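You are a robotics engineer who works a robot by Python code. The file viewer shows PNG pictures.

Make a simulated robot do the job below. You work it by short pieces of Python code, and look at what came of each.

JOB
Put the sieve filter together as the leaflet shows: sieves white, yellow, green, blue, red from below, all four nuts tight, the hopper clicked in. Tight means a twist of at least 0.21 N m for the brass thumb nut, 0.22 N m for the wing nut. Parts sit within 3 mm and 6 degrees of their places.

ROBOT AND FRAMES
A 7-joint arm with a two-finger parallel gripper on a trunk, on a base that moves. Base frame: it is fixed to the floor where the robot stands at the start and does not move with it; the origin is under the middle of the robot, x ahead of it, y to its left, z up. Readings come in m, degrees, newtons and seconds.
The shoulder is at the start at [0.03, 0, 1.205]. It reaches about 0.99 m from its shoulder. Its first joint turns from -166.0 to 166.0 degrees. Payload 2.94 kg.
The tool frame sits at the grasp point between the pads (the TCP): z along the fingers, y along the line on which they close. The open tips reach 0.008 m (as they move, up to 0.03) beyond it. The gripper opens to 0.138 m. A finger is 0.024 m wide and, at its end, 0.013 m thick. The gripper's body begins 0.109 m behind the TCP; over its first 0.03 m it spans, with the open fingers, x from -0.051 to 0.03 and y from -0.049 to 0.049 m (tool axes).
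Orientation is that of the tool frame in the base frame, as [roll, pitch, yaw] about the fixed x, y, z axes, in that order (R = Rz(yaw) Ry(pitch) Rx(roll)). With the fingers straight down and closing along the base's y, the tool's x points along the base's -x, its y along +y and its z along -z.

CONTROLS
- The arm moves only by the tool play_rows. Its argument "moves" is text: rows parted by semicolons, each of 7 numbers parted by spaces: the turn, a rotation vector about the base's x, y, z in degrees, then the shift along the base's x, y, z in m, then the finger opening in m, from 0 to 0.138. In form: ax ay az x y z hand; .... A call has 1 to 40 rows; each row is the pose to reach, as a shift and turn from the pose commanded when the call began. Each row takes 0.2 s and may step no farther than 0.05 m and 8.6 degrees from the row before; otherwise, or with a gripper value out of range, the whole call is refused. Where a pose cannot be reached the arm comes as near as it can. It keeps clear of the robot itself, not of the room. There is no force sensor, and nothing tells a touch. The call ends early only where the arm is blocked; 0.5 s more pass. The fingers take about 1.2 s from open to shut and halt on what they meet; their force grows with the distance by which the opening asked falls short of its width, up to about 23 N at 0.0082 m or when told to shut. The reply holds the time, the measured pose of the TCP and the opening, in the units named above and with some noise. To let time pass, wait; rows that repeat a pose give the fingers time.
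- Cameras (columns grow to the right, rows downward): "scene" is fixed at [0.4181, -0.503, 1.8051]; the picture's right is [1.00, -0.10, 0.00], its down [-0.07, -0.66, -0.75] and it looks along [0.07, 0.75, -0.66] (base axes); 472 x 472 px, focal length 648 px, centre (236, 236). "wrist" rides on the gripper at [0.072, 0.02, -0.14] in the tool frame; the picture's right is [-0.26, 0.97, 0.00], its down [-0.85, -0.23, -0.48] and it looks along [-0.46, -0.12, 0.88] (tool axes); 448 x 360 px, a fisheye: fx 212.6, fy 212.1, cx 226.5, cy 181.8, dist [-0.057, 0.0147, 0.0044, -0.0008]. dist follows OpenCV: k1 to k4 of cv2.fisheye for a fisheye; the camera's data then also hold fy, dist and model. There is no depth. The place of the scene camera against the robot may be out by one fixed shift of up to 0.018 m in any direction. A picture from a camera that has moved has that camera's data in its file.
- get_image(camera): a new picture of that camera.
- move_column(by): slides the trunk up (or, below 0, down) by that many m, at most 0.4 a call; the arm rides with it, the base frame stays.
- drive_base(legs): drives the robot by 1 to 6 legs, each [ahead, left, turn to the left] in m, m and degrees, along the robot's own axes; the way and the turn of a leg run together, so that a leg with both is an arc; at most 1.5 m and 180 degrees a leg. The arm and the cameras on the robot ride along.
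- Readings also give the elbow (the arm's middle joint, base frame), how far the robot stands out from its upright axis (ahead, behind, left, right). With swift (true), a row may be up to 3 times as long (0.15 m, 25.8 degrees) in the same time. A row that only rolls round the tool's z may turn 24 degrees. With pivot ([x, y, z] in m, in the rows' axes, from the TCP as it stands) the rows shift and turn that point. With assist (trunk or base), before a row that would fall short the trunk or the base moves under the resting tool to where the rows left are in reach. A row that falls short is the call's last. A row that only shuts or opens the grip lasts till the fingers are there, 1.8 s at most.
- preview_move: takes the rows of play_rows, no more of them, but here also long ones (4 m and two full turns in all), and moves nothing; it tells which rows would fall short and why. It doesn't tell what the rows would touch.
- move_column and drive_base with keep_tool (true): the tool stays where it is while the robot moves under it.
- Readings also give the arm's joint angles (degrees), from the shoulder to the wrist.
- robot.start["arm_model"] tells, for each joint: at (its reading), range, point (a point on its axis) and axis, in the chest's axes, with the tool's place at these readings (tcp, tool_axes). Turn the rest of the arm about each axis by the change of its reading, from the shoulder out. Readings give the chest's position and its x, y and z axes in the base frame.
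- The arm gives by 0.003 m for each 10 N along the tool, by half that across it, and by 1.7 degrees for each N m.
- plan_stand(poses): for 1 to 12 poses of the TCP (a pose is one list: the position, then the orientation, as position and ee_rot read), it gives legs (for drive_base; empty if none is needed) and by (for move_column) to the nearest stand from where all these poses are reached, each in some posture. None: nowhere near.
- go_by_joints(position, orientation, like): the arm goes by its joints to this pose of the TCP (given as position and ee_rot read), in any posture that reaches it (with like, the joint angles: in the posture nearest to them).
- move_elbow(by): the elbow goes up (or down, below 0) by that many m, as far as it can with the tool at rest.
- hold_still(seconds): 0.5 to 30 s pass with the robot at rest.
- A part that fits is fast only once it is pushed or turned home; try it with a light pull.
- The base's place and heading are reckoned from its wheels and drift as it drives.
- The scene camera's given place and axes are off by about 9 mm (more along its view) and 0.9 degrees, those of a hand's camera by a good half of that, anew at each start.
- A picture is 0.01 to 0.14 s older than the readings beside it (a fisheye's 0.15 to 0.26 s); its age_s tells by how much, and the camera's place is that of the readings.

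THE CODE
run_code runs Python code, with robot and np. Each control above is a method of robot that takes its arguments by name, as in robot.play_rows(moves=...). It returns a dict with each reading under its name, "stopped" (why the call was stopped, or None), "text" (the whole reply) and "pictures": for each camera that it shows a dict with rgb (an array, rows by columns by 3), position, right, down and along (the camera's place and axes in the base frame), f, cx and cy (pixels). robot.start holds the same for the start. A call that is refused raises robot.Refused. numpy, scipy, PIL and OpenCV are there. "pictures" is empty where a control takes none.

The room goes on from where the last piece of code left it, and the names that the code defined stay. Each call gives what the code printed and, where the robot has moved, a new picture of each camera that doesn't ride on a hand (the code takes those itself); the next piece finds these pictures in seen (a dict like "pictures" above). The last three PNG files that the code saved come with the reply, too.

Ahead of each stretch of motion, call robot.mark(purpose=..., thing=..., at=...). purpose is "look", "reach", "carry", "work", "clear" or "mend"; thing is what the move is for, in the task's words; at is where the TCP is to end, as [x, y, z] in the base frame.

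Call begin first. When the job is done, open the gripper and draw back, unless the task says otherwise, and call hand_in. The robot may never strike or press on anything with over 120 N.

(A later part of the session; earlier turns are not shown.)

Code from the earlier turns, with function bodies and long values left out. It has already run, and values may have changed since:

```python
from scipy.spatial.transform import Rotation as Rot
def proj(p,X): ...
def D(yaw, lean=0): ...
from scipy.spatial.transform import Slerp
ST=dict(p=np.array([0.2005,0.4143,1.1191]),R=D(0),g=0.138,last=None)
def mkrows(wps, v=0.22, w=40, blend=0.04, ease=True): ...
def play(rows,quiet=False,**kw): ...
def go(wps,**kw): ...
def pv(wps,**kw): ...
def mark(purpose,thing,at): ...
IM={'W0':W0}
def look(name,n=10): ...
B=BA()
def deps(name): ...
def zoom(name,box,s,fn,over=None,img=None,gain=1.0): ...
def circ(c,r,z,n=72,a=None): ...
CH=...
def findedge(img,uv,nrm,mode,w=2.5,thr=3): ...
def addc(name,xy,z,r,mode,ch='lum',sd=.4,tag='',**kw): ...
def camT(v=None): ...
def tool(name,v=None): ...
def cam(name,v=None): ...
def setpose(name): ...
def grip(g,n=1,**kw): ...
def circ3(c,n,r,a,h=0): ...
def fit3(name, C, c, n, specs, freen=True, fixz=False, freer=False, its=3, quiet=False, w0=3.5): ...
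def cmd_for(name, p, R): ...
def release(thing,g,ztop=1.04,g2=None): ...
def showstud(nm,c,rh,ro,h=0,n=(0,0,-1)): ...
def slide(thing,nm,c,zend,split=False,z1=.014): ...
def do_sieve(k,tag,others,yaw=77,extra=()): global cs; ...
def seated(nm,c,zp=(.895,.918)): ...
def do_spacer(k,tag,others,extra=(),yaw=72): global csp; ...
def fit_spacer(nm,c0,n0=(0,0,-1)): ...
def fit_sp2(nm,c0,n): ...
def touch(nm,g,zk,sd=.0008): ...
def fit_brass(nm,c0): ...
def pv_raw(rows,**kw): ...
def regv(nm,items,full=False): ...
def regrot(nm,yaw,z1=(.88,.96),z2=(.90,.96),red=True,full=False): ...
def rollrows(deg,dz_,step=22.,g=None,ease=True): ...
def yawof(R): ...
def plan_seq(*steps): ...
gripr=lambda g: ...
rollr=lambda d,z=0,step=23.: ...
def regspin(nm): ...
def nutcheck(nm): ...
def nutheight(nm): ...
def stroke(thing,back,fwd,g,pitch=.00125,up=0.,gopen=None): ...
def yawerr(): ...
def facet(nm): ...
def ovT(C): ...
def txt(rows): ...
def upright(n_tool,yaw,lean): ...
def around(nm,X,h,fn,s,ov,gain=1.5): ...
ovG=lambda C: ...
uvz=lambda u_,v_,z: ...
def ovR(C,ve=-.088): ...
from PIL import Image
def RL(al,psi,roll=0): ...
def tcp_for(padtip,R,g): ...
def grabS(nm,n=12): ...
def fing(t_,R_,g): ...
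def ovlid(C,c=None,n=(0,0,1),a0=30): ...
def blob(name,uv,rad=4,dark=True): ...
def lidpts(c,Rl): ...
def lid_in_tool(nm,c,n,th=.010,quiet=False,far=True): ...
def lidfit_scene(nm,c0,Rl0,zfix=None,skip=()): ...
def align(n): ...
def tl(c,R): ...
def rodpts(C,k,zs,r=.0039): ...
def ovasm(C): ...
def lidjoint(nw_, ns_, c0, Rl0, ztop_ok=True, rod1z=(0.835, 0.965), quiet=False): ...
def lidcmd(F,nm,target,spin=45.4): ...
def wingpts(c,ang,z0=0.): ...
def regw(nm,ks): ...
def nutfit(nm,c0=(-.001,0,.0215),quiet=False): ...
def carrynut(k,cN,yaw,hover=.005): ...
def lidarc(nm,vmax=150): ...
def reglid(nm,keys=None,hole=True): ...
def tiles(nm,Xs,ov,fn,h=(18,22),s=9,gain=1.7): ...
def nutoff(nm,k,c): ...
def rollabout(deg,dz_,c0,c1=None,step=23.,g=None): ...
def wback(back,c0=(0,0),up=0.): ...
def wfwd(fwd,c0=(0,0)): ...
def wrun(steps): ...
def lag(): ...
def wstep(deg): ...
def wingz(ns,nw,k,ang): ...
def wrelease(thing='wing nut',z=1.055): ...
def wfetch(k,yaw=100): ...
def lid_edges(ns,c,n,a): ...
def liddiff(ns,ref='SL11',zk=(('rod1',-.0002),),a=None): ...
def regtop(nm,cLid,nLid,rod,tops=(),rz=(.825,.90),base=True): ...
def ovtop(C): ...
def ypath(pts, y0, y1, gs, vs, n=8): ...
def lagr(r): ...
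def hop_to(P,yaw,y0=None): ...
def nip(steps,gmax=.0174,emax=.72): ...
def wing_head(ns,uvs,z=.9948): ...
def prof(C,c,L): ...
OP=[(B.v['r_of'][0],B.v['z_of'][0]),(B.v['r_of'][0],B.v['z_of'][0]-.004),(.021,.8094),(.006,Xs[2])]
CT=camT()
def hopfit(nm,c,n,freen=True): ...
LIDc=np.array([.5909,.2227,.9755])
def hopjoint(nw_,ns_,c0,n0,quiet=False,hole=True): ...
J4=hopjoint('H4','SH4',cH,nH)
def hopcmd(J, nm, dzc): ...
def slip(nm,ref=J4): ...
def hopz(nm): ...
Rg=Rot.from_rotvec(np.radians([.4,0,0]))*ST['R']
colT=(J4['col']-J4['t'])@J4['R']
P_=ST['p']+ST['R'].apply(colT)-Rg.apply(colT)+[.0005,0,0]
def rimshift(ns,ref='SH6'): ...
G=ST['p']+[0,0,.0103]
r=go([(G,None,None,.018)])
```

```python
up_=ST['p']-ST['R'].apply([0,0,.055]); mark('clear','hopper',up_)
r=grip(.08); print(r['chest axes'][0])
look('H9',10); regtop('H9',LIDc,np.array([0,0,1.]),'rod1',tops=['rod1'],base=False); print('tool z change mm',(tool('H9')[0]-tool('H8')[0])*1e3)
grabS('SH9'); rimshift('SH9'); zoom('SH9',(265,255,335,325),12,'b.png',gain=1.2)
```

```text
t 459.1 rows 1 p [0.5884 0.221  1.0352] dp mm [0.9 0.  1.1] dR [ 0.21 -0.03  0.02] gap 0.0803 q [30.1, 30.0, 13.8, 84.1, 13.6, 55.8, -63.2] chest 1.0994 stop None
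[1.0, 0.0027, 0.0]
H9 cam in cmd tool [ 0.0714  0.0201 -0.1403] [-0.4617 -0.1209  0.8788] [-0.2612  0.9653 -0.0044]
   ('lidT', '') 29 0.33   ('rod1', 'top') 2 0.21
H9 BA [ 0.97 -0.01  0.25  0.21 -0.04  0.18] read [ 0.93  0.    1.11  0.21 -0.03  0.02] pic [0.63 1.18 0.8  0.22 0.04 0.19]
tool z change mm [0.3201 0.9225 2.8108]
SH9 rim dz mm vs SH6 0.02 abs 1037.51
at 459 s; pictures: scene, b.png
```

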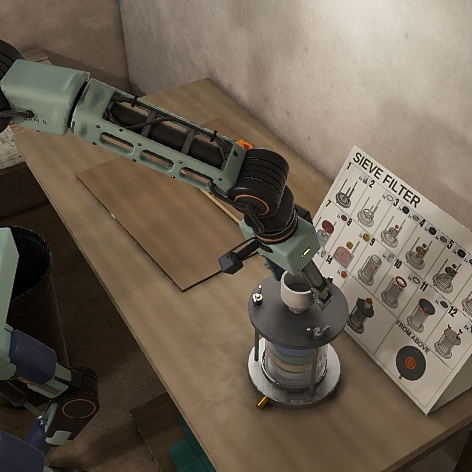

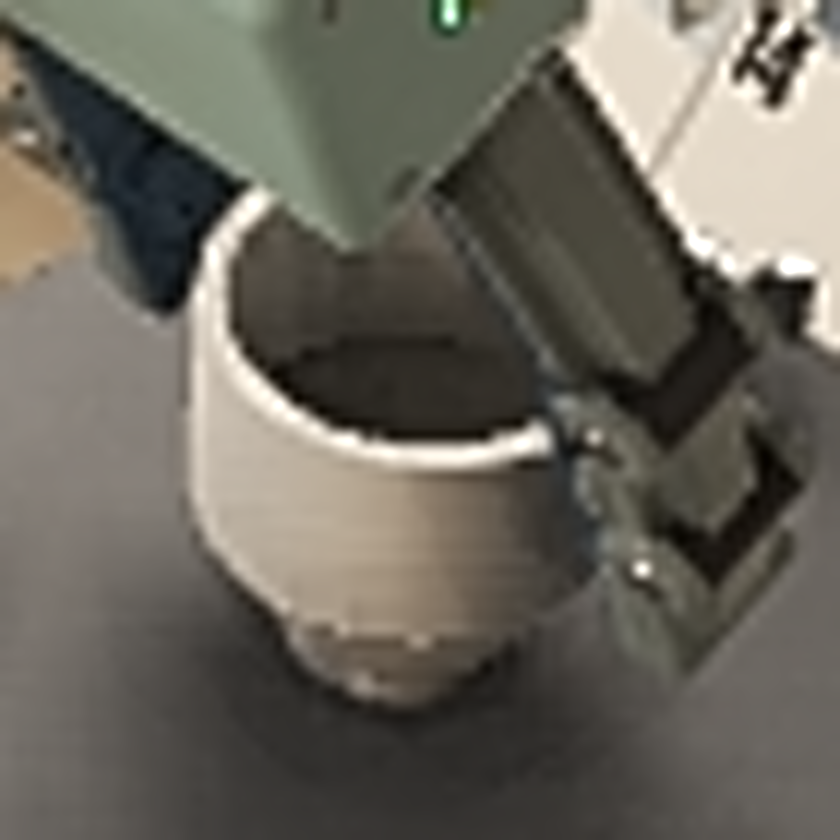

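```python
up_=ST['p']-ST['R'].apply([0,0,.056]); mark('clear','hopper',up_); r=go([(up_,None,None,.16)])
RO=D(42,23); GO_=np.r_[B.v['orange'],.848]-RO.apply([0,0,.022]); G1=GO_-RO.apply([0,0,.035]); s=Slerp([0,1],Rot.concatenate([ST['R'],RO]))
wp=[(np.array([.56,.38,1.085]),s(.3),.065),(np.array([.535,.78,.975]),s(.9),.036),(G1-RO.apply([0,0,.025]),RO,.036,.2),(G1,RO,.036,.1)]; bl=[.1,.08,.02]
if pv(wp+[(GO_,RO,.036)],blend=bl+[0]):
    mark('reach','strainer insert',GO_); r=go(wp,blend=bl,v=.24)
    look('O1',12); setpose('O1'); deps('O1')
    def regor(nm):
        C=cam(nm); a=np.arange(0,360,10.); rel=(a-42+180)%360-180
        regv(nm,[lambda it:addc(nm,'orange','z_of','r_ofi','rise','r',sd=.4,a=a[np.abs(rel)>70],w=3 if it==0 else 1.6),lambda it:addc(nm,'orange','z_of','r_of','fall','r',sd=.4,a=a[(np.abs(rel)>75)],w=3 if it==0 else 1.6)])
    regor('O1'); C=cam('O1')
    zoom('O1',(160,80,300,220),7,'a.png',prof(C,B.v['orange'],OP),gain=1.2); grabS('SO1'); zoom('SO1',(235,235,365,420),6,'b.png',gain=1.3)
```

```text
t 460.0 rows 2 p [0.5737 0.2074 1.0866] dp mm [ 2.  -0.8  0.3] dR [ 0.14 -0.09 -0.02] gap 0.0803 q [31.9, 26.1, 13.6, 81.2, 13.9, 62.8, -63.3] chest 1.0993 stop None
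20 every row is in reach
t 464.1 rows 18 p [0.5554 0.8821 0.9005] dp mm [ 0.8 -0.9  0. ] dR [-0.  -0.  -0.5] gap 0.0364 q [-40.5, 59.5, 9.1, 53.5, -12.4, 44.7, 9.3] chest 1.0994 stop None
O1 cam in cmd tool [ 0.0715  0.0203 -0.1391] [-0.4599 -0.1327  0.878 ] [-0.2702  0.9628  0.0042]
   ('orange', 'z_of') 22 0.29   ('orange', 'z_of') 21 0.14
O1 BA [ 0.55 -0.26 -0.69 -0.    0.04 -0.48] read [ 0.78 -0.91  0.03 -0.   -0.   -0.5 ] pic [ 1.63 -0.03 -0.26 -0.   -0.09 -0.49]
at 464 s; pictures: scene, a.png, b.png
```

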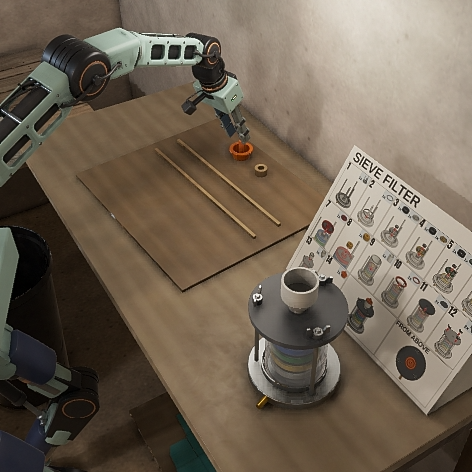

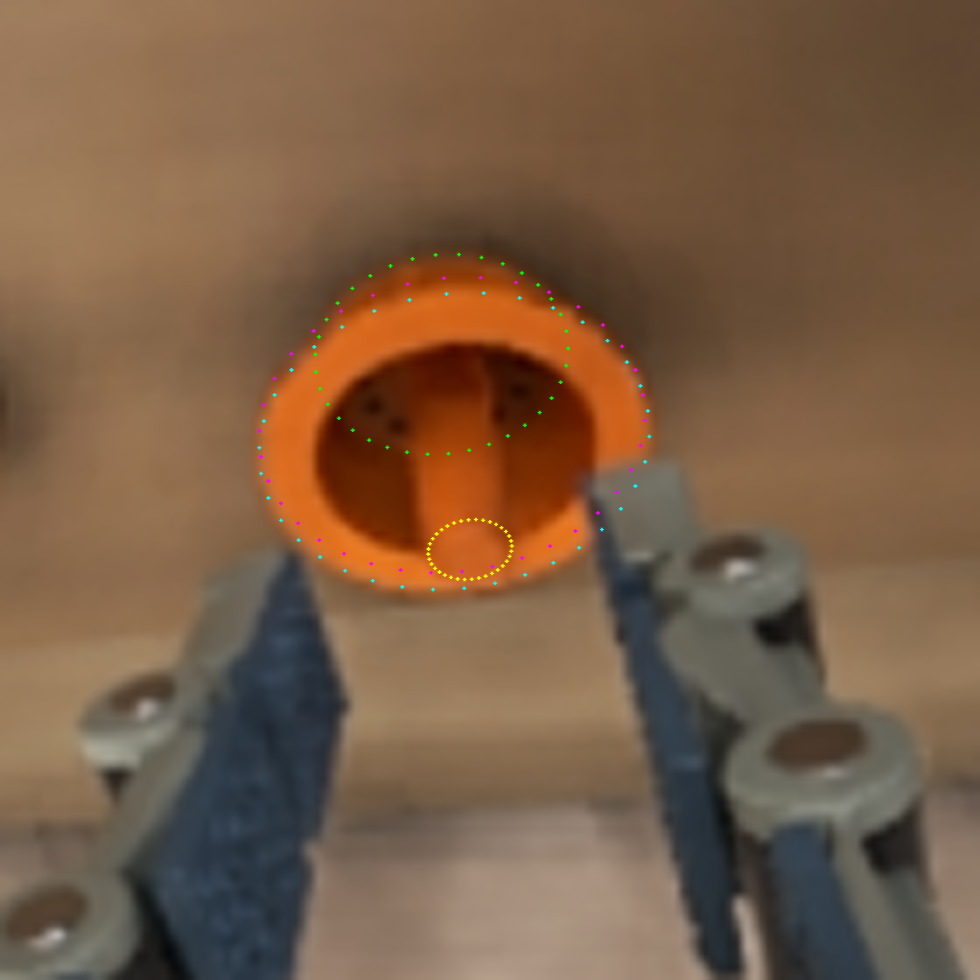

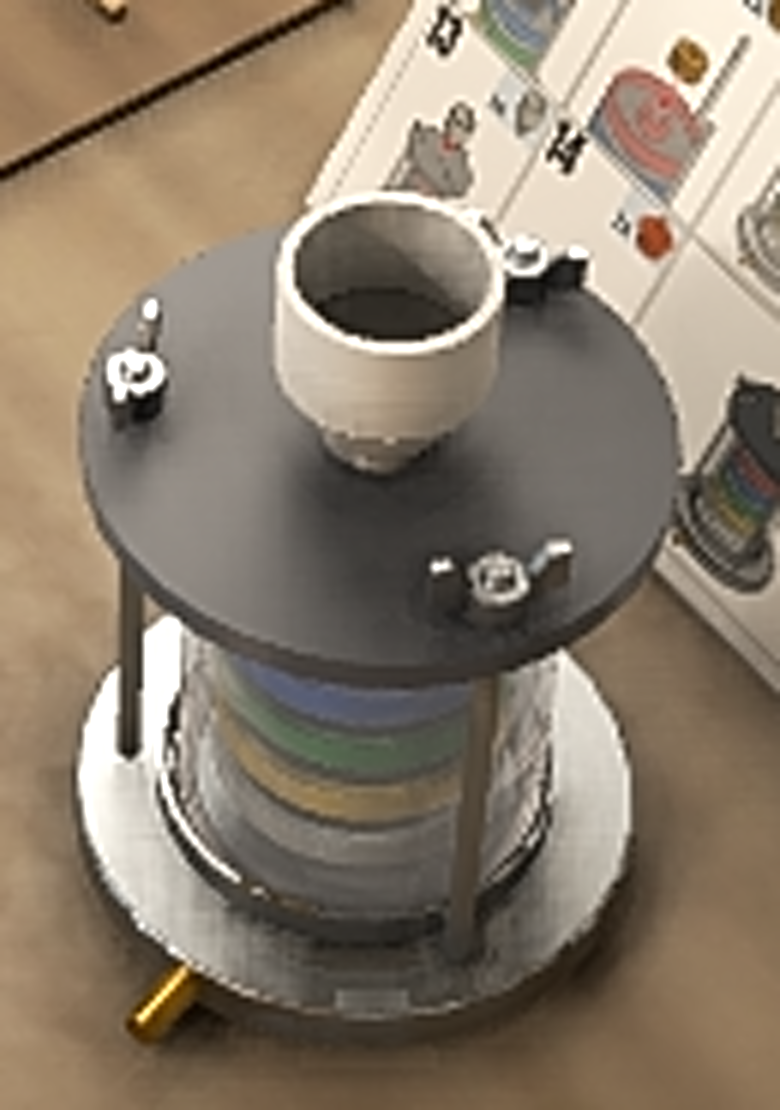

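```python
zoom('L7',(300,160,400,290),7,'a.png',gain=1.1); zoom('C3',(110,10,270,170),6,'b.png',gain=1.1); zoom('L9',(290,165,400,295),7,'c.png',gain=1.1)
```

```text
at 464 s; pictures: a.png, b.png, c.png
```

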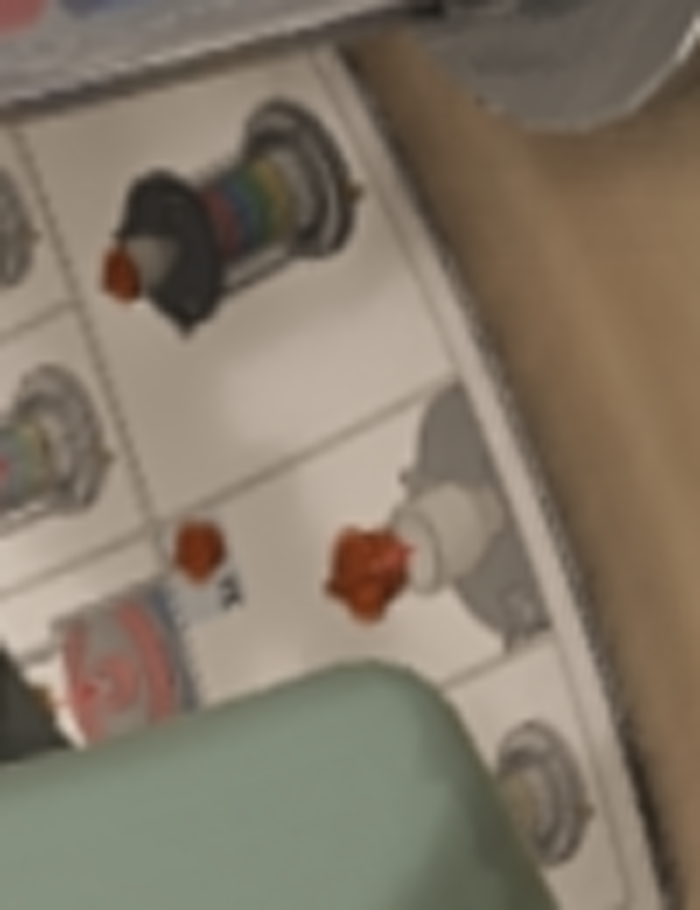

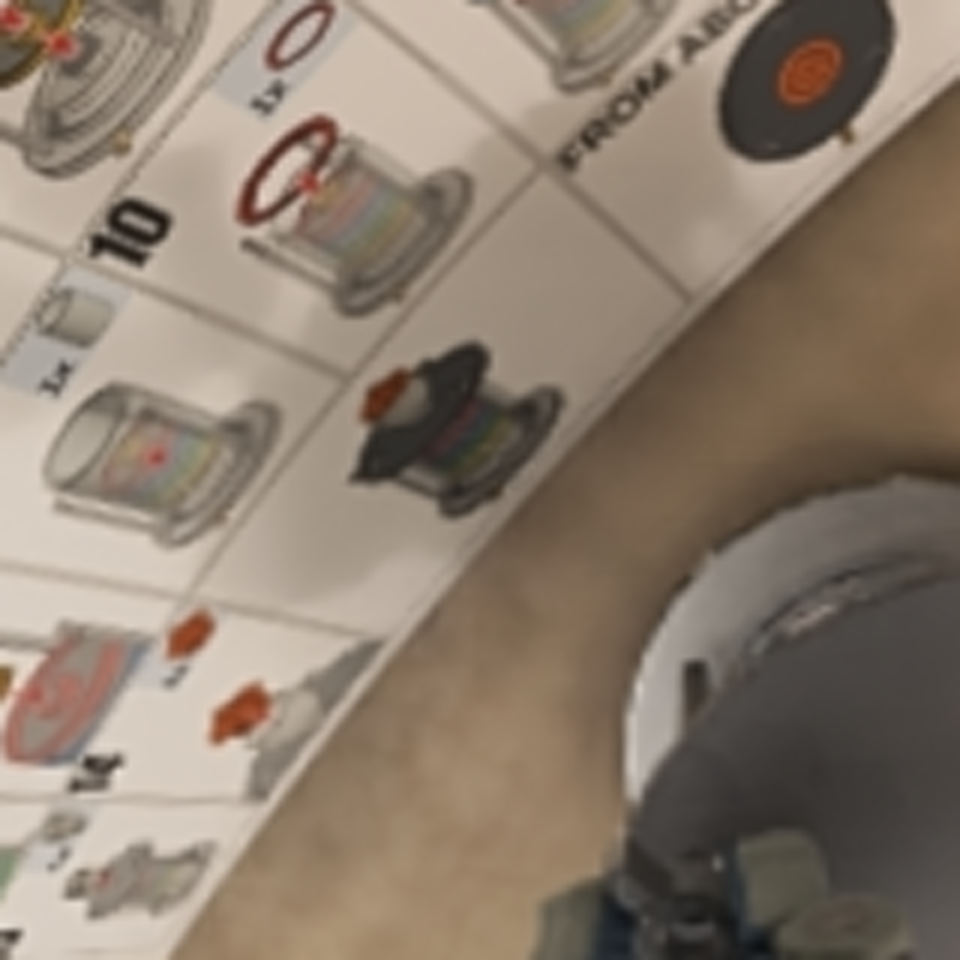

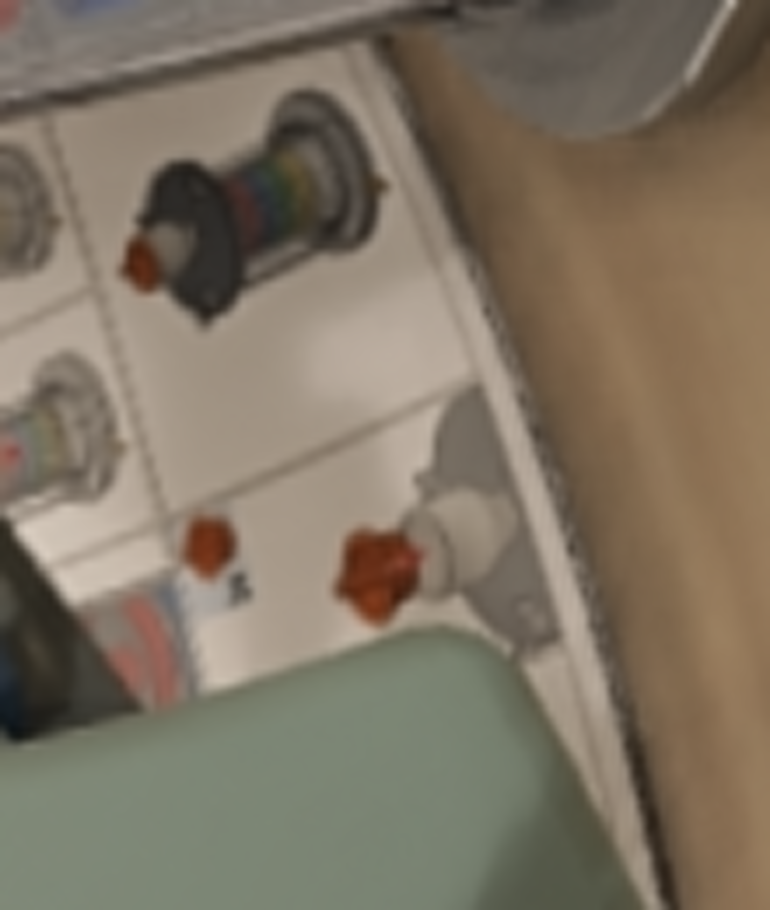

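```python
G,Rg=cmd_for('O1',GO_+[0,0,.0005],RO)
mark('reach','strainer insert',G); r=go([(G-RO.apply([0,0,.012]),Rg,.03,.1),(G,Rg,.026,.05)],blend=0); r=grip(.006)
look('O2',10); setpose('O2'); deps('O2'); t_,R_=tool('O2')
cO=(np.r_[B.v['orange'],B.v['z_of']]-t_)@R_; nO=np.array([0,0,1.])@R_; print(cO,nO)
def orfit(nm,c,n,freen=True):
    CT=camT(); al=np.arange(0,360,5.); g=IM[nm]['gap']
    F_=proj(CT,np.array([[x,s*y,z] for s in(1,-1) for x in(-.012,0,.012) for y in(0,g/2,g/2+.012) for z in np.linspace(-.11,.03,40)]+[[x,s*(g/2+.02),z] for s in(1,-1) for x in(-.012,0,.012) for z in np.linspace(-.06,.0,10)]))
    def vis(r_): uv=proj(CT,circ3(c,n,r_,al)); return al[np.linalg.norm(uv[:,None]-F_[None],axis=2).min(1)>4]
    return fit3(nm,CT,c,n,[(.0301,0,'fall','r',vis(.0301)),(.0217,0,'rise','r',vis(.0217))],freen=freen,w0=2.5)
c2,n2,_=orfit('O2',cO,nO,freen=False)
def ovo(C,c,n): return [(proj(C,circ3(c,n,r_,np.arange(0,360,10),h_)),col) for (r_,h_),col in zip([(.0301,0),(.0217,0),(.021,-.0243)],[(0,255,255),(255,0,255),(0,255,0)])]
zoom('O2',(160,90,300,230),6,'c.png',ovo(CT,c2,n2),gain=1.2)
if .009<r['finger_gap']<.016:
    HOPc=np.array([.5908,.2224,1.0385]); R=upright(n2,40,23); G=HOPc+[0,0,.0243+.006]-R.apply(c2)-[.0007,-.0004,0]; a=ST['p']
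    wp=[(a+[-.008,-.008,.05],None,None,.15),(np.array([.555,.52,1.11]),R,None),(np.r_[G[:2],G[2]+.03],R,None),(G+[0,0,.01],R,None,.1),(G,R,None,.05)]; bl=[.035,.1,.02,0]
    if pv(wp,blend=bl):
        mark('carry','strainer insert',G); r=go(wp,blend=bl,v=.24)
        look('O3',12); grabS('SO3'); regtop('O3',LIDc,np.array([0,0,1.]),'rod1',tops=['rod1'],base=False); c3,n3,_=orfit('O3',c2,n2); t_,R_=tool('O3'); C=cam('O3')
        print('flange-hopper mm',((t_+R_@c3-HOPc)*1e3).round(2),'tilt',np.degrees((R_@n3)[:2]).round(2))
        zoom('O3',(140,50,320,230),5,'a.png',ovo(CT,c3,n3)+[(proj(C,circ(HOPc,r_,HOPc[2])),(255,255,0)) for r_ in(.0298,.0262)],gain=1.2)
        zoom('SO3',(260,225,345,320),10,'b.png',ovo(cam('SO3'),t_+R_@c3,R_@n3)+[(proj(cam('SO3'),circ(HOPc,r_,HOPc[2],n=36)),(255,255,0)) for r_ in(.0298,.0262)],gain=1.2)
```

```text
t 465.6 rows 4 p [0.5648 0.8907 0.8691] dp mm [ 0.6 -1.7 -0.3] dR [-0.14  0.05 -0.42] gap 0.0263 q [-40.7, 64.8, 9.2, 48.1, -12.5, 44.8, 8.1] chest 1.0993 stop None
t 466.4 rows 1 p [0.565  0.8912 0.8691] dp mm [ 0.8 -1.2 -0.3] dR [-0.14  0.05 -0.42] gap 0.0126 q [-40.7, 64.9, 9.2, 47.9, -12.5, 45.0, 8.1] chest 1.0993 stop None
O2 cam in cmd tool [ 0.0721  0.0198 -0.1396] [-0.4568 -0.1322  0.8797] [-0.2693  0.9631  0.0049]
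[0.0055 0.001  0.036 ] [-0.389  -0.0016 -0.9212]
O2 c mm [ 5.86 -0.24 36.53] n [-0.389  -0.0016 -0.9212] r [np.float64(30.1), np.float64(21.7)] pts [36, 33] mad 0.23
21 every row is in reach
t 470.7 rows 20 p [0.5842 0.2168 1.1047] dp mm [ 1.  -0.6 -0. ] dR [-0.33  0.1  -0.02] gap 0.0126 q [29.5, 26.3, 11.4, 78.2, 15.8, 64.8, -65.1] chest 1.0993 stop None
O3 cam in cmd tool [ 0.0719  0.0192 -0.1398] [-0.4578 -0.1266  0.88  ] [-0.2615  0.9652  0.0027]
   ('lidT', '') 32 0.43   ('rod1', 'top') 2 0.45
O3 BA [ 1.05 -1.12  0.41 -0.3  -0.01  0.1 ] read [ 1.04 -0.56 -0.03 -0.33  0.1  -0.02] pic [ 1.08 -0.67 -0.24 -0.2   0.03  0.04]
O3 c mm [ 8.07  1.81 17.85] n [-0.1416 -0.0336 -0.9893] r [np.float64(30.1), np.float64(21.7)] pts [30, 23] mad 0.22
flange-hopper mm [-8.1  -5.22 47.04] tilt [ -9.97 -10.5 ]
at 471 s; pictures: scene, c.png, a.png, b.png
```

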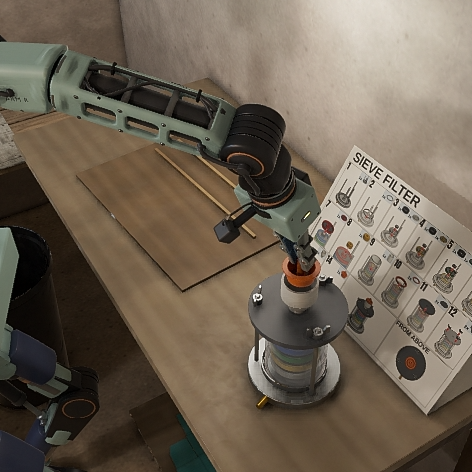

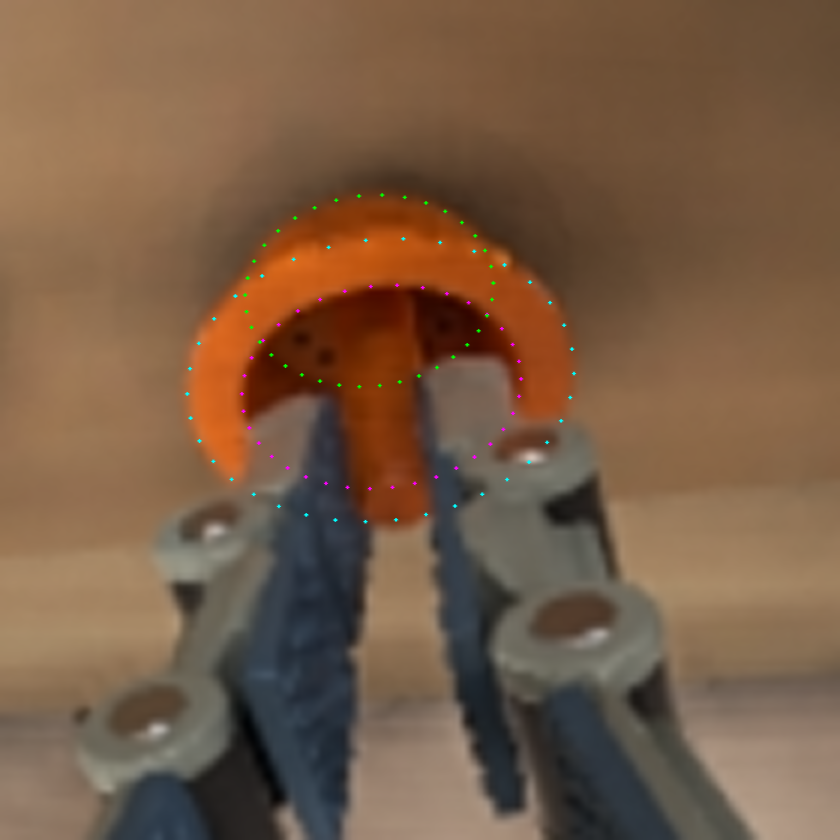

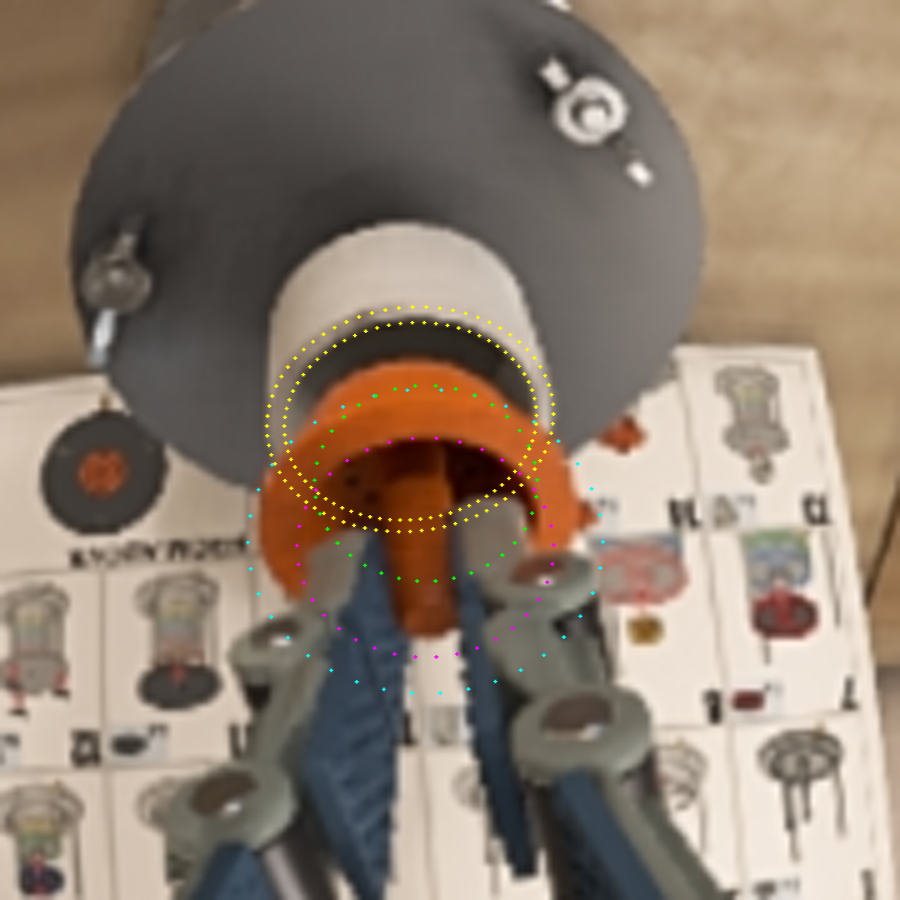

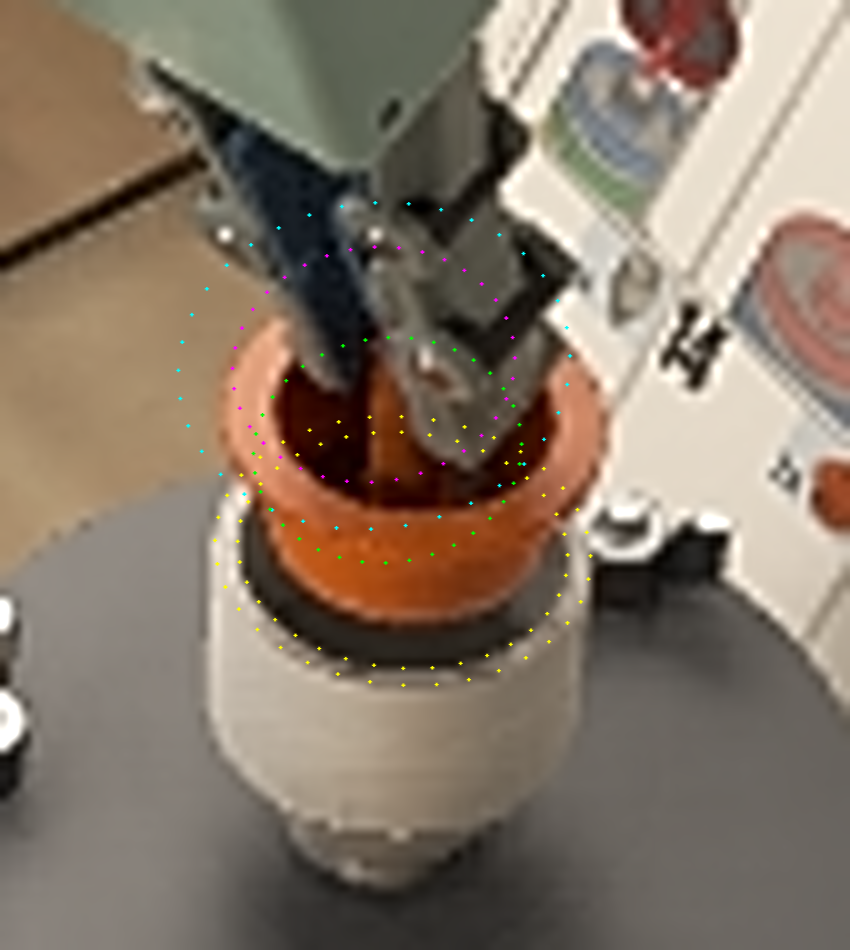

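```python
c3,n3,_=fit3('O3',CT,c2,n2,[(.0217,0,'rise','r',[a_ for a_ in np.arange(0,360,5.) if (circ3(c2,n2,.0217,[a_])[0]-c2)[0]>.008]),(.0301,0,'fall','red',[a_ for a_ in np.arange(0,360,5.) if -.002<(circ3(c2,n2,.0301,[a_])[0]-c2)[0]<.02])],freen=False,fixz=True,w0=2)
ch,nh,_=fit3('O3',C,HOPc,[0,0,1.],[(.0262,0,'rise','lum',[a_ for a_ in np.arange(0,360,5.) if (circ3(HOPc,[0,0,1.],1,[a_])[0]-HOPc)[:2]@[np.cos(np.radians(220)),np.sin(np.radians(220))]>.1])],freen=False,fixz=True,w0=2)
cs,_,_=fit3('SO1',cam('SO1'),HOPc,[0,0,1.],[(.028,0,'ridge','lum',np.arange(0,360,8.))],freen=False,fixz=True,w0=2)
X=t_+R_@c3; print('flange-hopper (wrist) mm',((X-ch)*1e3).round(2),'tilt',np.degrees((R_@n2)[:2]).round(2))
zoom('O3',(170,90,290,200),8,'a.png',ovo(CT,c3,n2)+[(proj(C,circ(ch,r_,ch[2])),(255,255,0)) for r_ in(.0298,.0262)],gain=1.2)
zoom('SO3',(270,240,335,305),13,'b.png',ovo(cam('SO3'),X,R_@n2)+[(proj(cam('SO3'),circ(cs,r_,cs[2],n=36)),(255,255,0)) for r_ in(.0298,.0262)],gain=1.2)
```

```text
O3 c mm [ 5.72  0.04 36.58] n [-0.389  -0.0016 -0.9212] r [np.float64(21.7), np.float64(30.1)] pts [27, 19] mad 0.15
O3 c mm [ 589.84  221.98 1038.5 ] n [0. 0. 1.] r [np.float64(26.2)] pts [33] mad 0.16
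SO1 c mm [ 590.91  221.67 1038.5 ] n [0. 0. 1.] r [np.float64(28.0)] pts [45] mad 0.06
flange-hopper (wrist) mm [ 1.24 -0.17 30.68] tilt [-0.01  0.3 ]
at 471 s; pictures: a.png, b.png
```

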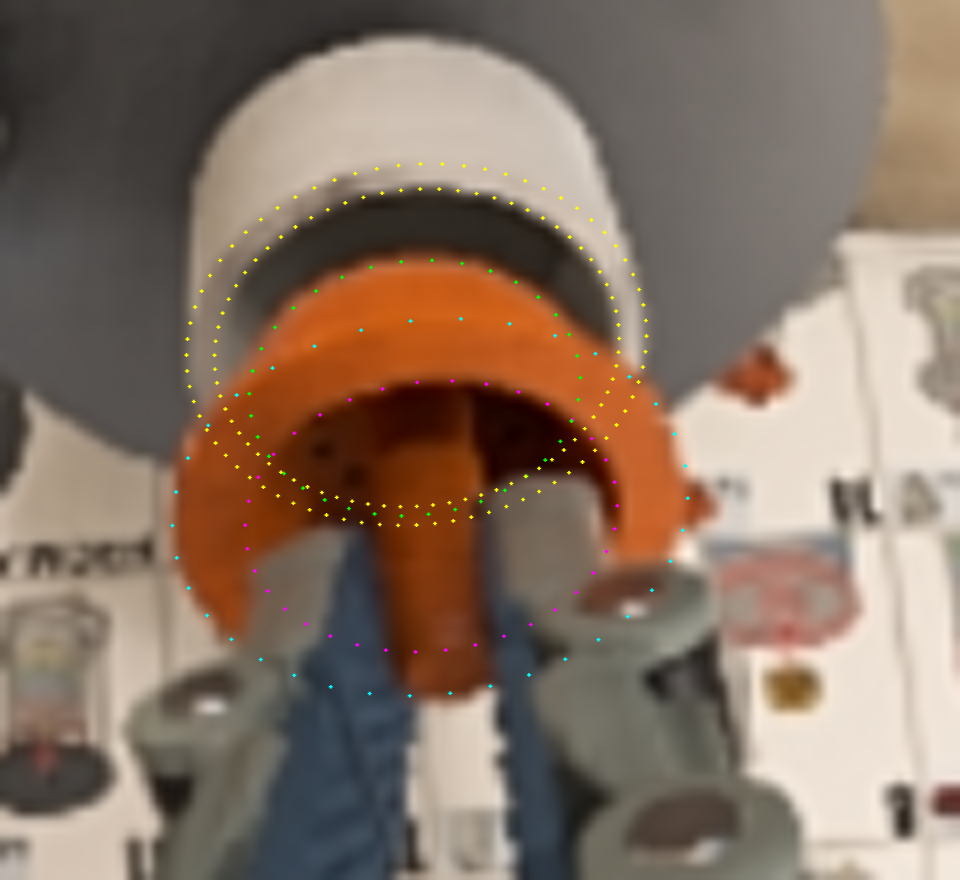

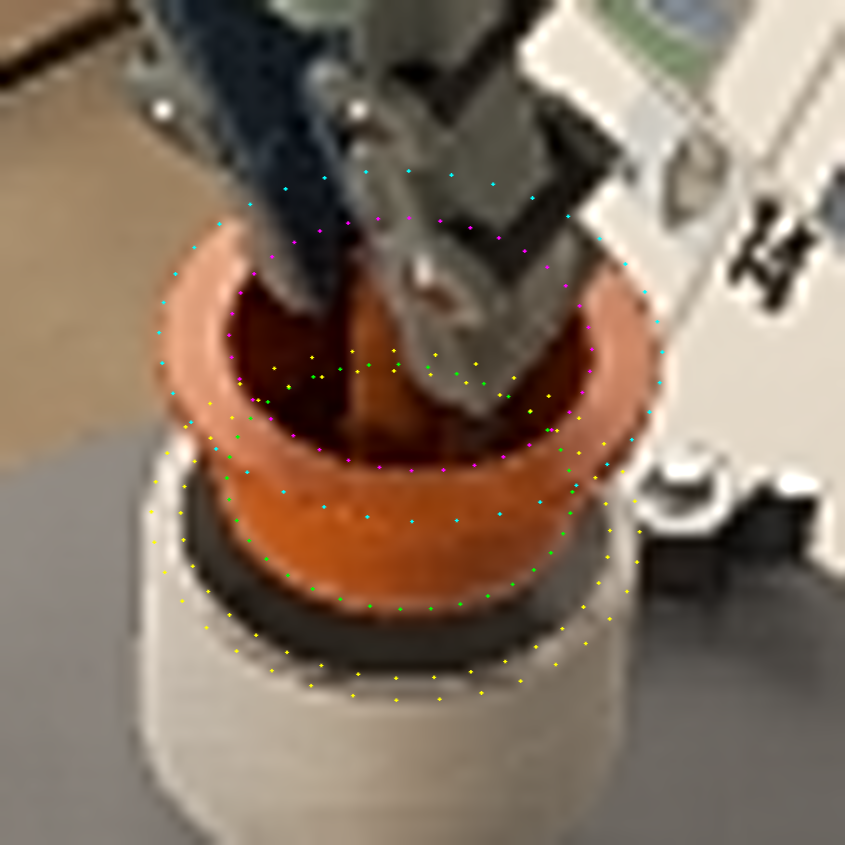

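```python
G=ST['p']+[-.0008,.0002,-.0283]; mark('carry','strainer insert',G); r=go([(G+[0,0,.008],None,None,.05),(G,None,None,.02)],blend=0); print(r['chest axes'][0])
look('O4',12); grabS('SO4'); regtop('O4',LIDc,np.array([0,0,1.]),'rod1',tops=['rod1'],base=False); t_,R_=tool('O4'); C=cam('O4')
c4,_,_=fit3('O4',CT,c3,n2,[(.0217,0,'rise','r',[a_ for a_ in np.arange(0,360,5.) if (circ3(c2,n2,.0217,[a_])[0]-c2)[0]>.008]),(.0301,0,'fall','red',[a_ for a_ in np.arange(0,360,5.) if -.002<(circ3(c2,n2,.0301,[a_])[0]-c2)[0]<.02])],freen=False,fixz=True,w0=2)
print('flange-hopper mm',((t_+R_@c4-ch)*1e3).round(2))
zoom('O4',(170,90,290,200),8,'a.png',gain=1.2); zoom('SO4',(270,248,335,318),12,'b.png',gain=1.2)
```

```text
t 472.4 rows 6 p [0.5829 0.2166 1.0758] dp mm [ 0.5 -1.  -0.6] dR [-0.33  0.1  -0.02] gap 0.0126 q [29.7, 27.0, 11.6, 81.8, 16.2, 60.7, -66.4] chest 1.0993 stop None
[1.0, 0.0027, 0.0]
O4 cam in cmd tool [ 0.0719  0.0203 -0.1408] [-0.4559 -0.1273  0.8809] [-0.263   0.9648  0.0031]
   ('lidT', '') 36 0.28   ('rod1', 'top') 2 0.45
O4 BA [ 0.22 -0.86 -0.28 -0.27  0.07  0.07] read [ 0.54 -0.96 -0.63 -0.33  0.1  -0.02] pic [-0.03 -0.3   0.41 -0.23  0.14 -0.05]
O4 c mm [ 5.78 -0.02 36.56] n [-0.389  -0.0016 -0.9212] r [np.float64(21.7), np.float64(30.1)] pts [26, 20] mad 0.14
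flange-hopper mm [-0.45  0.23  1.69]
at 472 s; pictures: scene, a.png, b.png
```

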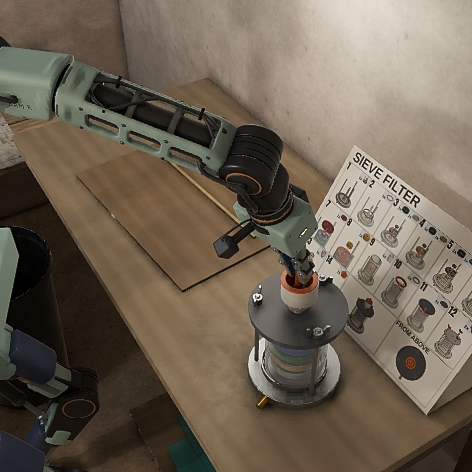

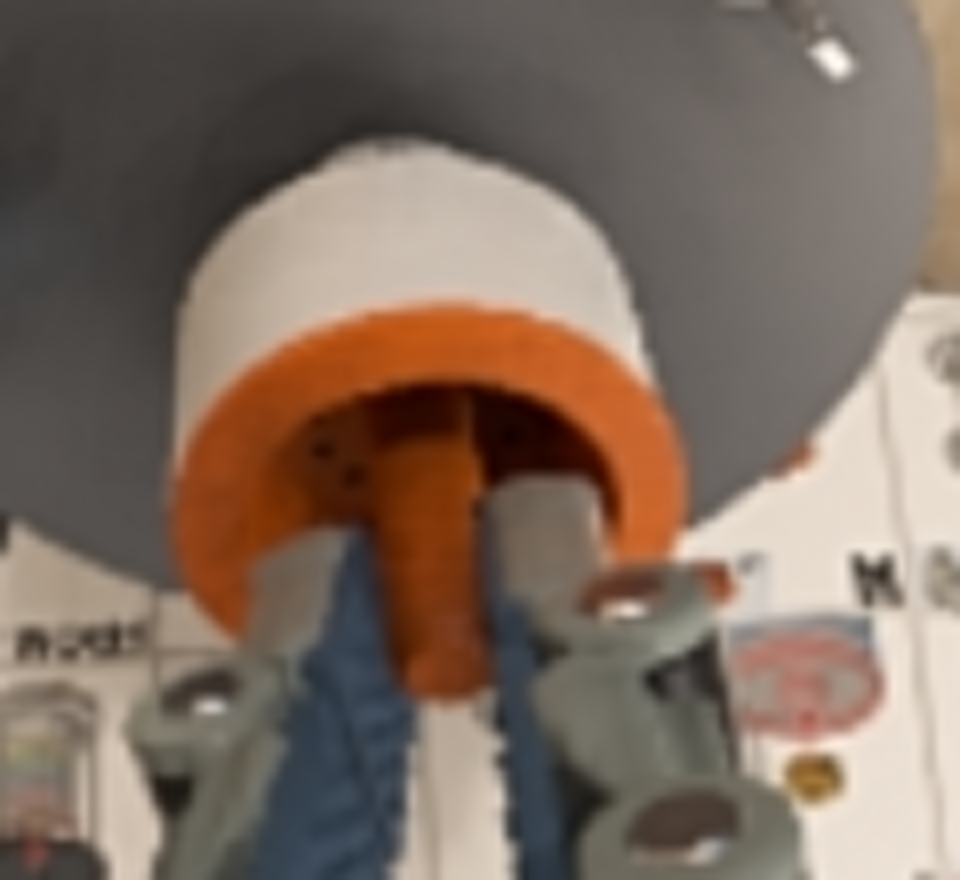

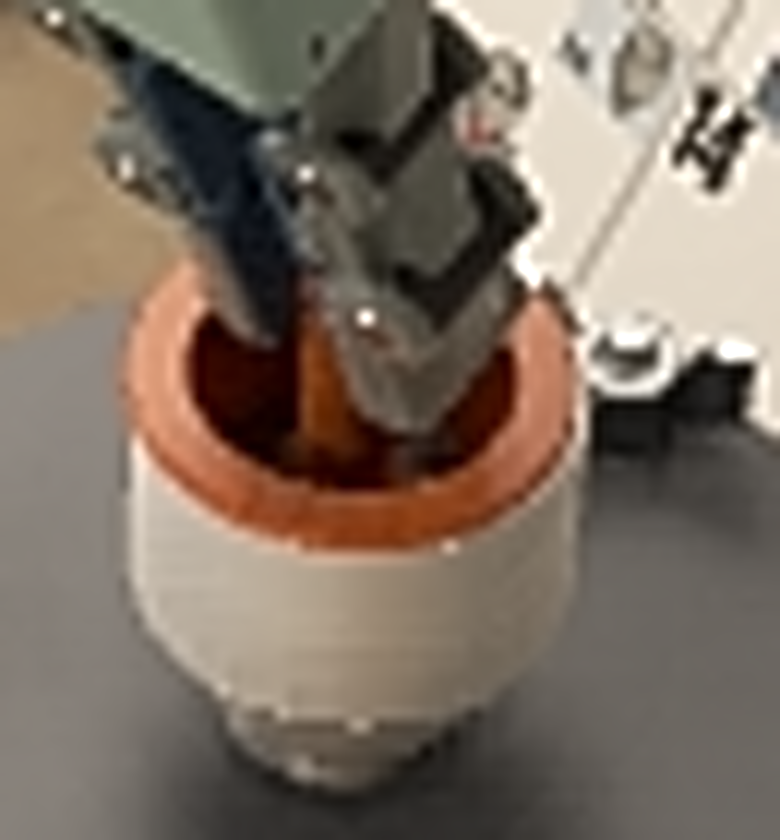

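```python
zt=ST['R'].apply([0,0,1.]); P1_=ST['p']-zt*.045; P2_=ST['p']-zt*.10+[-.07,0,.0]
wp=[(P1_,None,.04,.12),(P2_,None,.08,.2)]
mark('clear','strainer insert',P2_)
rows=plan_seq(gripr(.028),lambda:mkrows(wp,blend=.02)); print(pv_raw(rows)); r=play(rows)
look('Z1',12); grabS('SZ1',16); regtop('Z1',LIDc,np.array([0,0,1.]),'rod1',tops=[],base=True); C=cam('Z1')
cz,nz,_=fit3('SZ1',cam('SZ1'),np.r_[cs[:2],1.0405],[0,0,1.],[(.0217,0,'rise','r',np.r_[np.arange(-60,60,8.),np.arange(120,250,8.)]),(.0301,0,'fall','red',np.r_[np.arange(-10,60,8.),np.arange(120,190,8.)])],freen=False,fixz=True,w0=2)
zoom('Z1',(130,90,330,280),5,'a.png',gain=1.3); zoom('SZ1',(235,235,365,420),6,'b.png',gain=1.3)
Image.fromarray(np.clip(IM['SZ1']['avg'],0,255).astype(np.uint8)).resize((1100,1100),Image.LANCZOS).save('c.png')
```

```text
every row is in reach
t 474.5 rows 7 p [0.4826 0.1909 1.1687] dp mm [ 0.1 -1.8  0.1] dR [-0.07 -0.07 -0.28] gap 0.0796 q [37.9, 11.5, 10.1, 88.5, 20.1, 72.2, -72.7] chest 1.0993 stop None
Z1 cam in cmd tool [ 0.0724  0.019  -0.1402] [-0.4594 -0.1281  0.8788] [-0.2649  0.9643  0.0021]
   ('lidT', '') 30 0.23   ('asm', 'z_base') 40 0.26   ('rod1', 'r_rod') 24 0.19
Z1 BA [ 1.2  -1.29  0.63  0.06 -0.27 -0.18] read [ 0.13 -1.77  0.15 -0.07 -0.07 -0.28] pic [ 1.06 -1.36  0.2  -0.05 -0.02 -0.15]
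SZ1 c mm [ 589.62  222.43 1040.5 ] n [0. 0. 1.] r [np.float64(21.7), np.float64(30.1)] pts [32, 18] mad 0.07
at 474 s; pictures: scene, a.png, b.png, c.png
```

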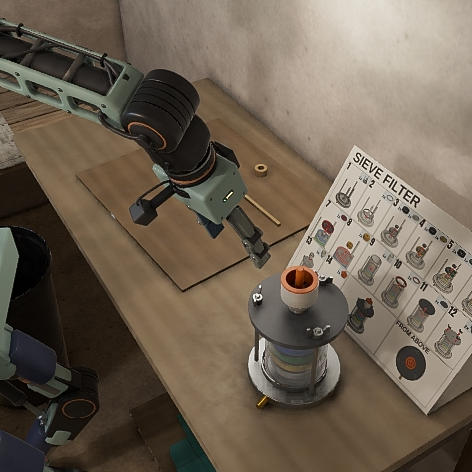

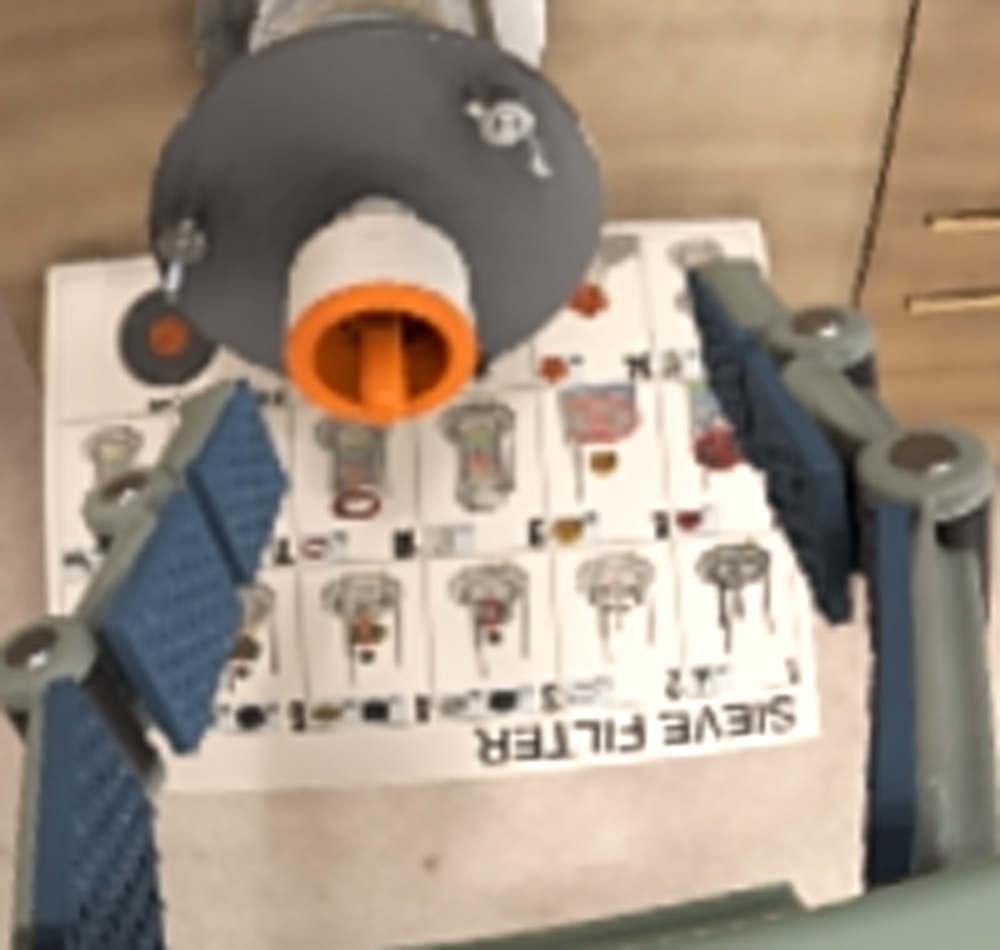

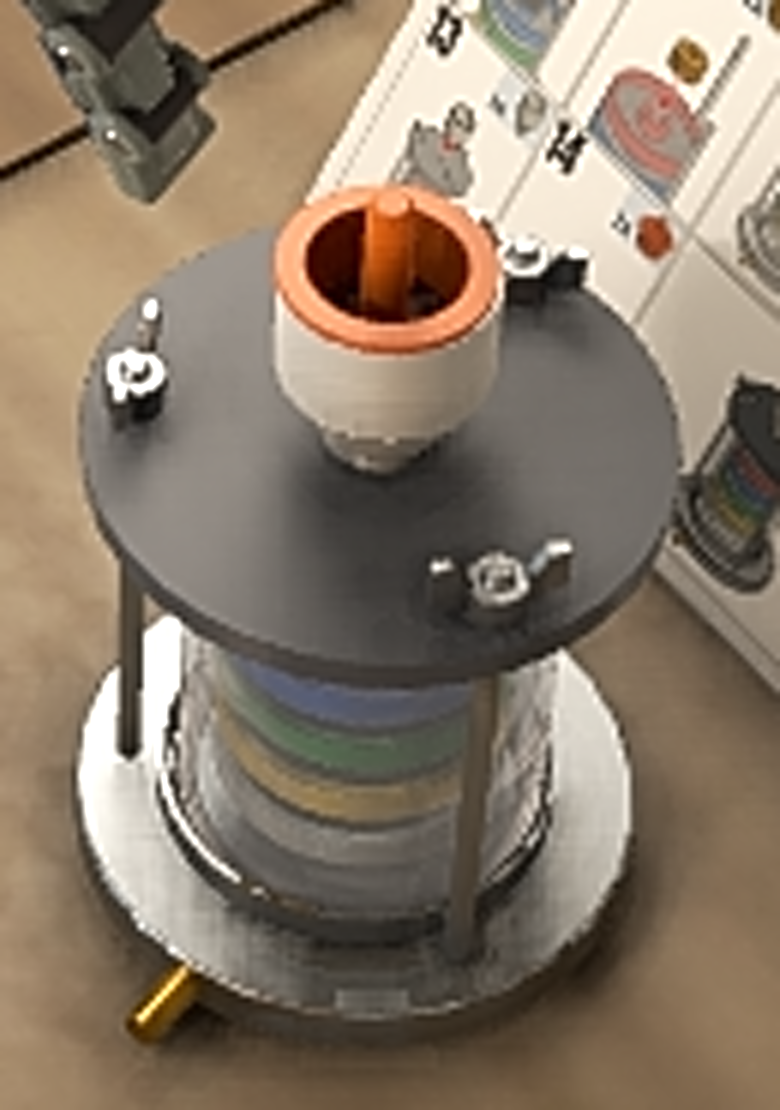

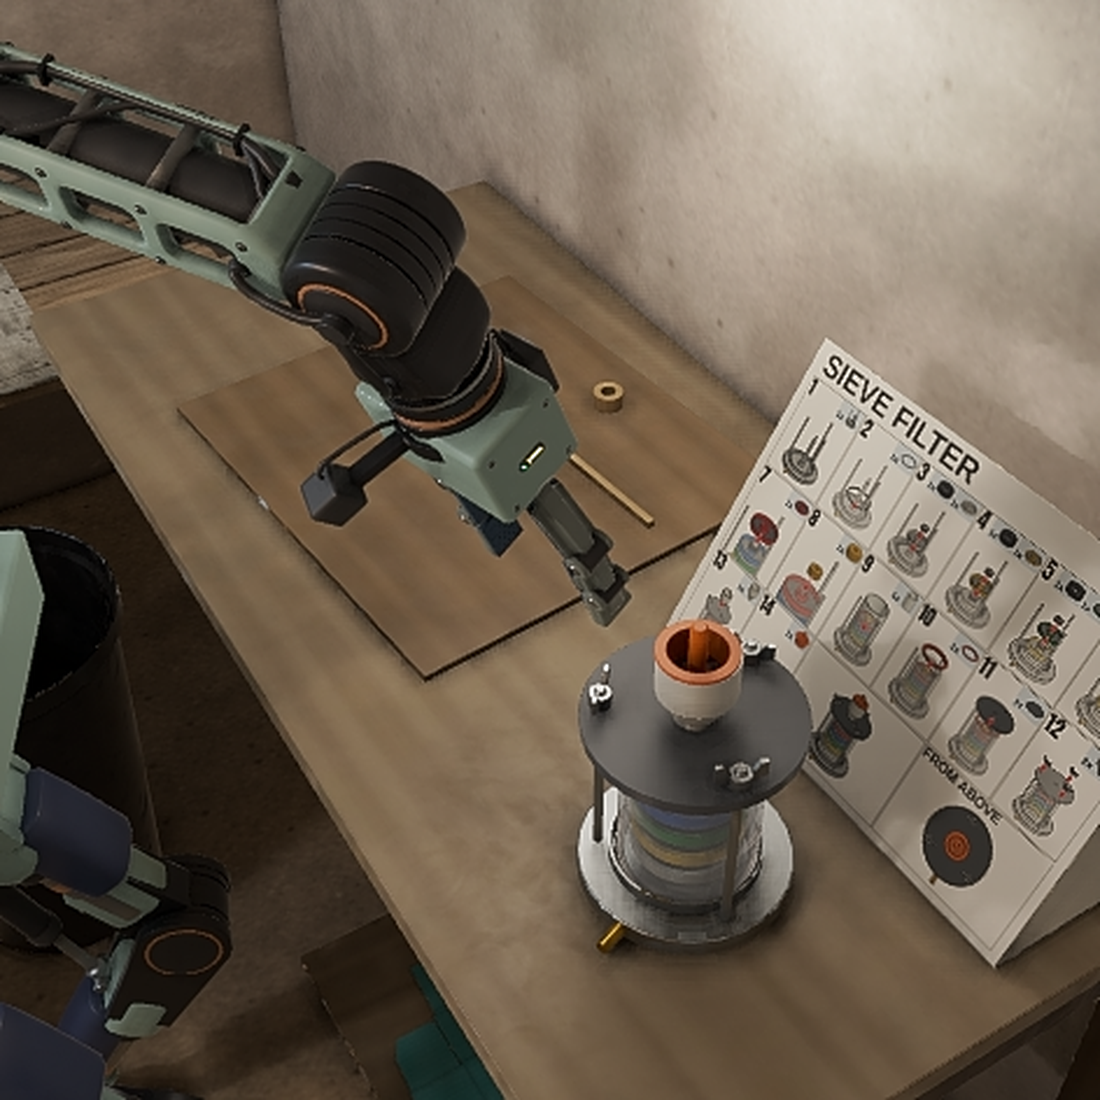

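Request:
hand_in()

```text
Handed in.
```

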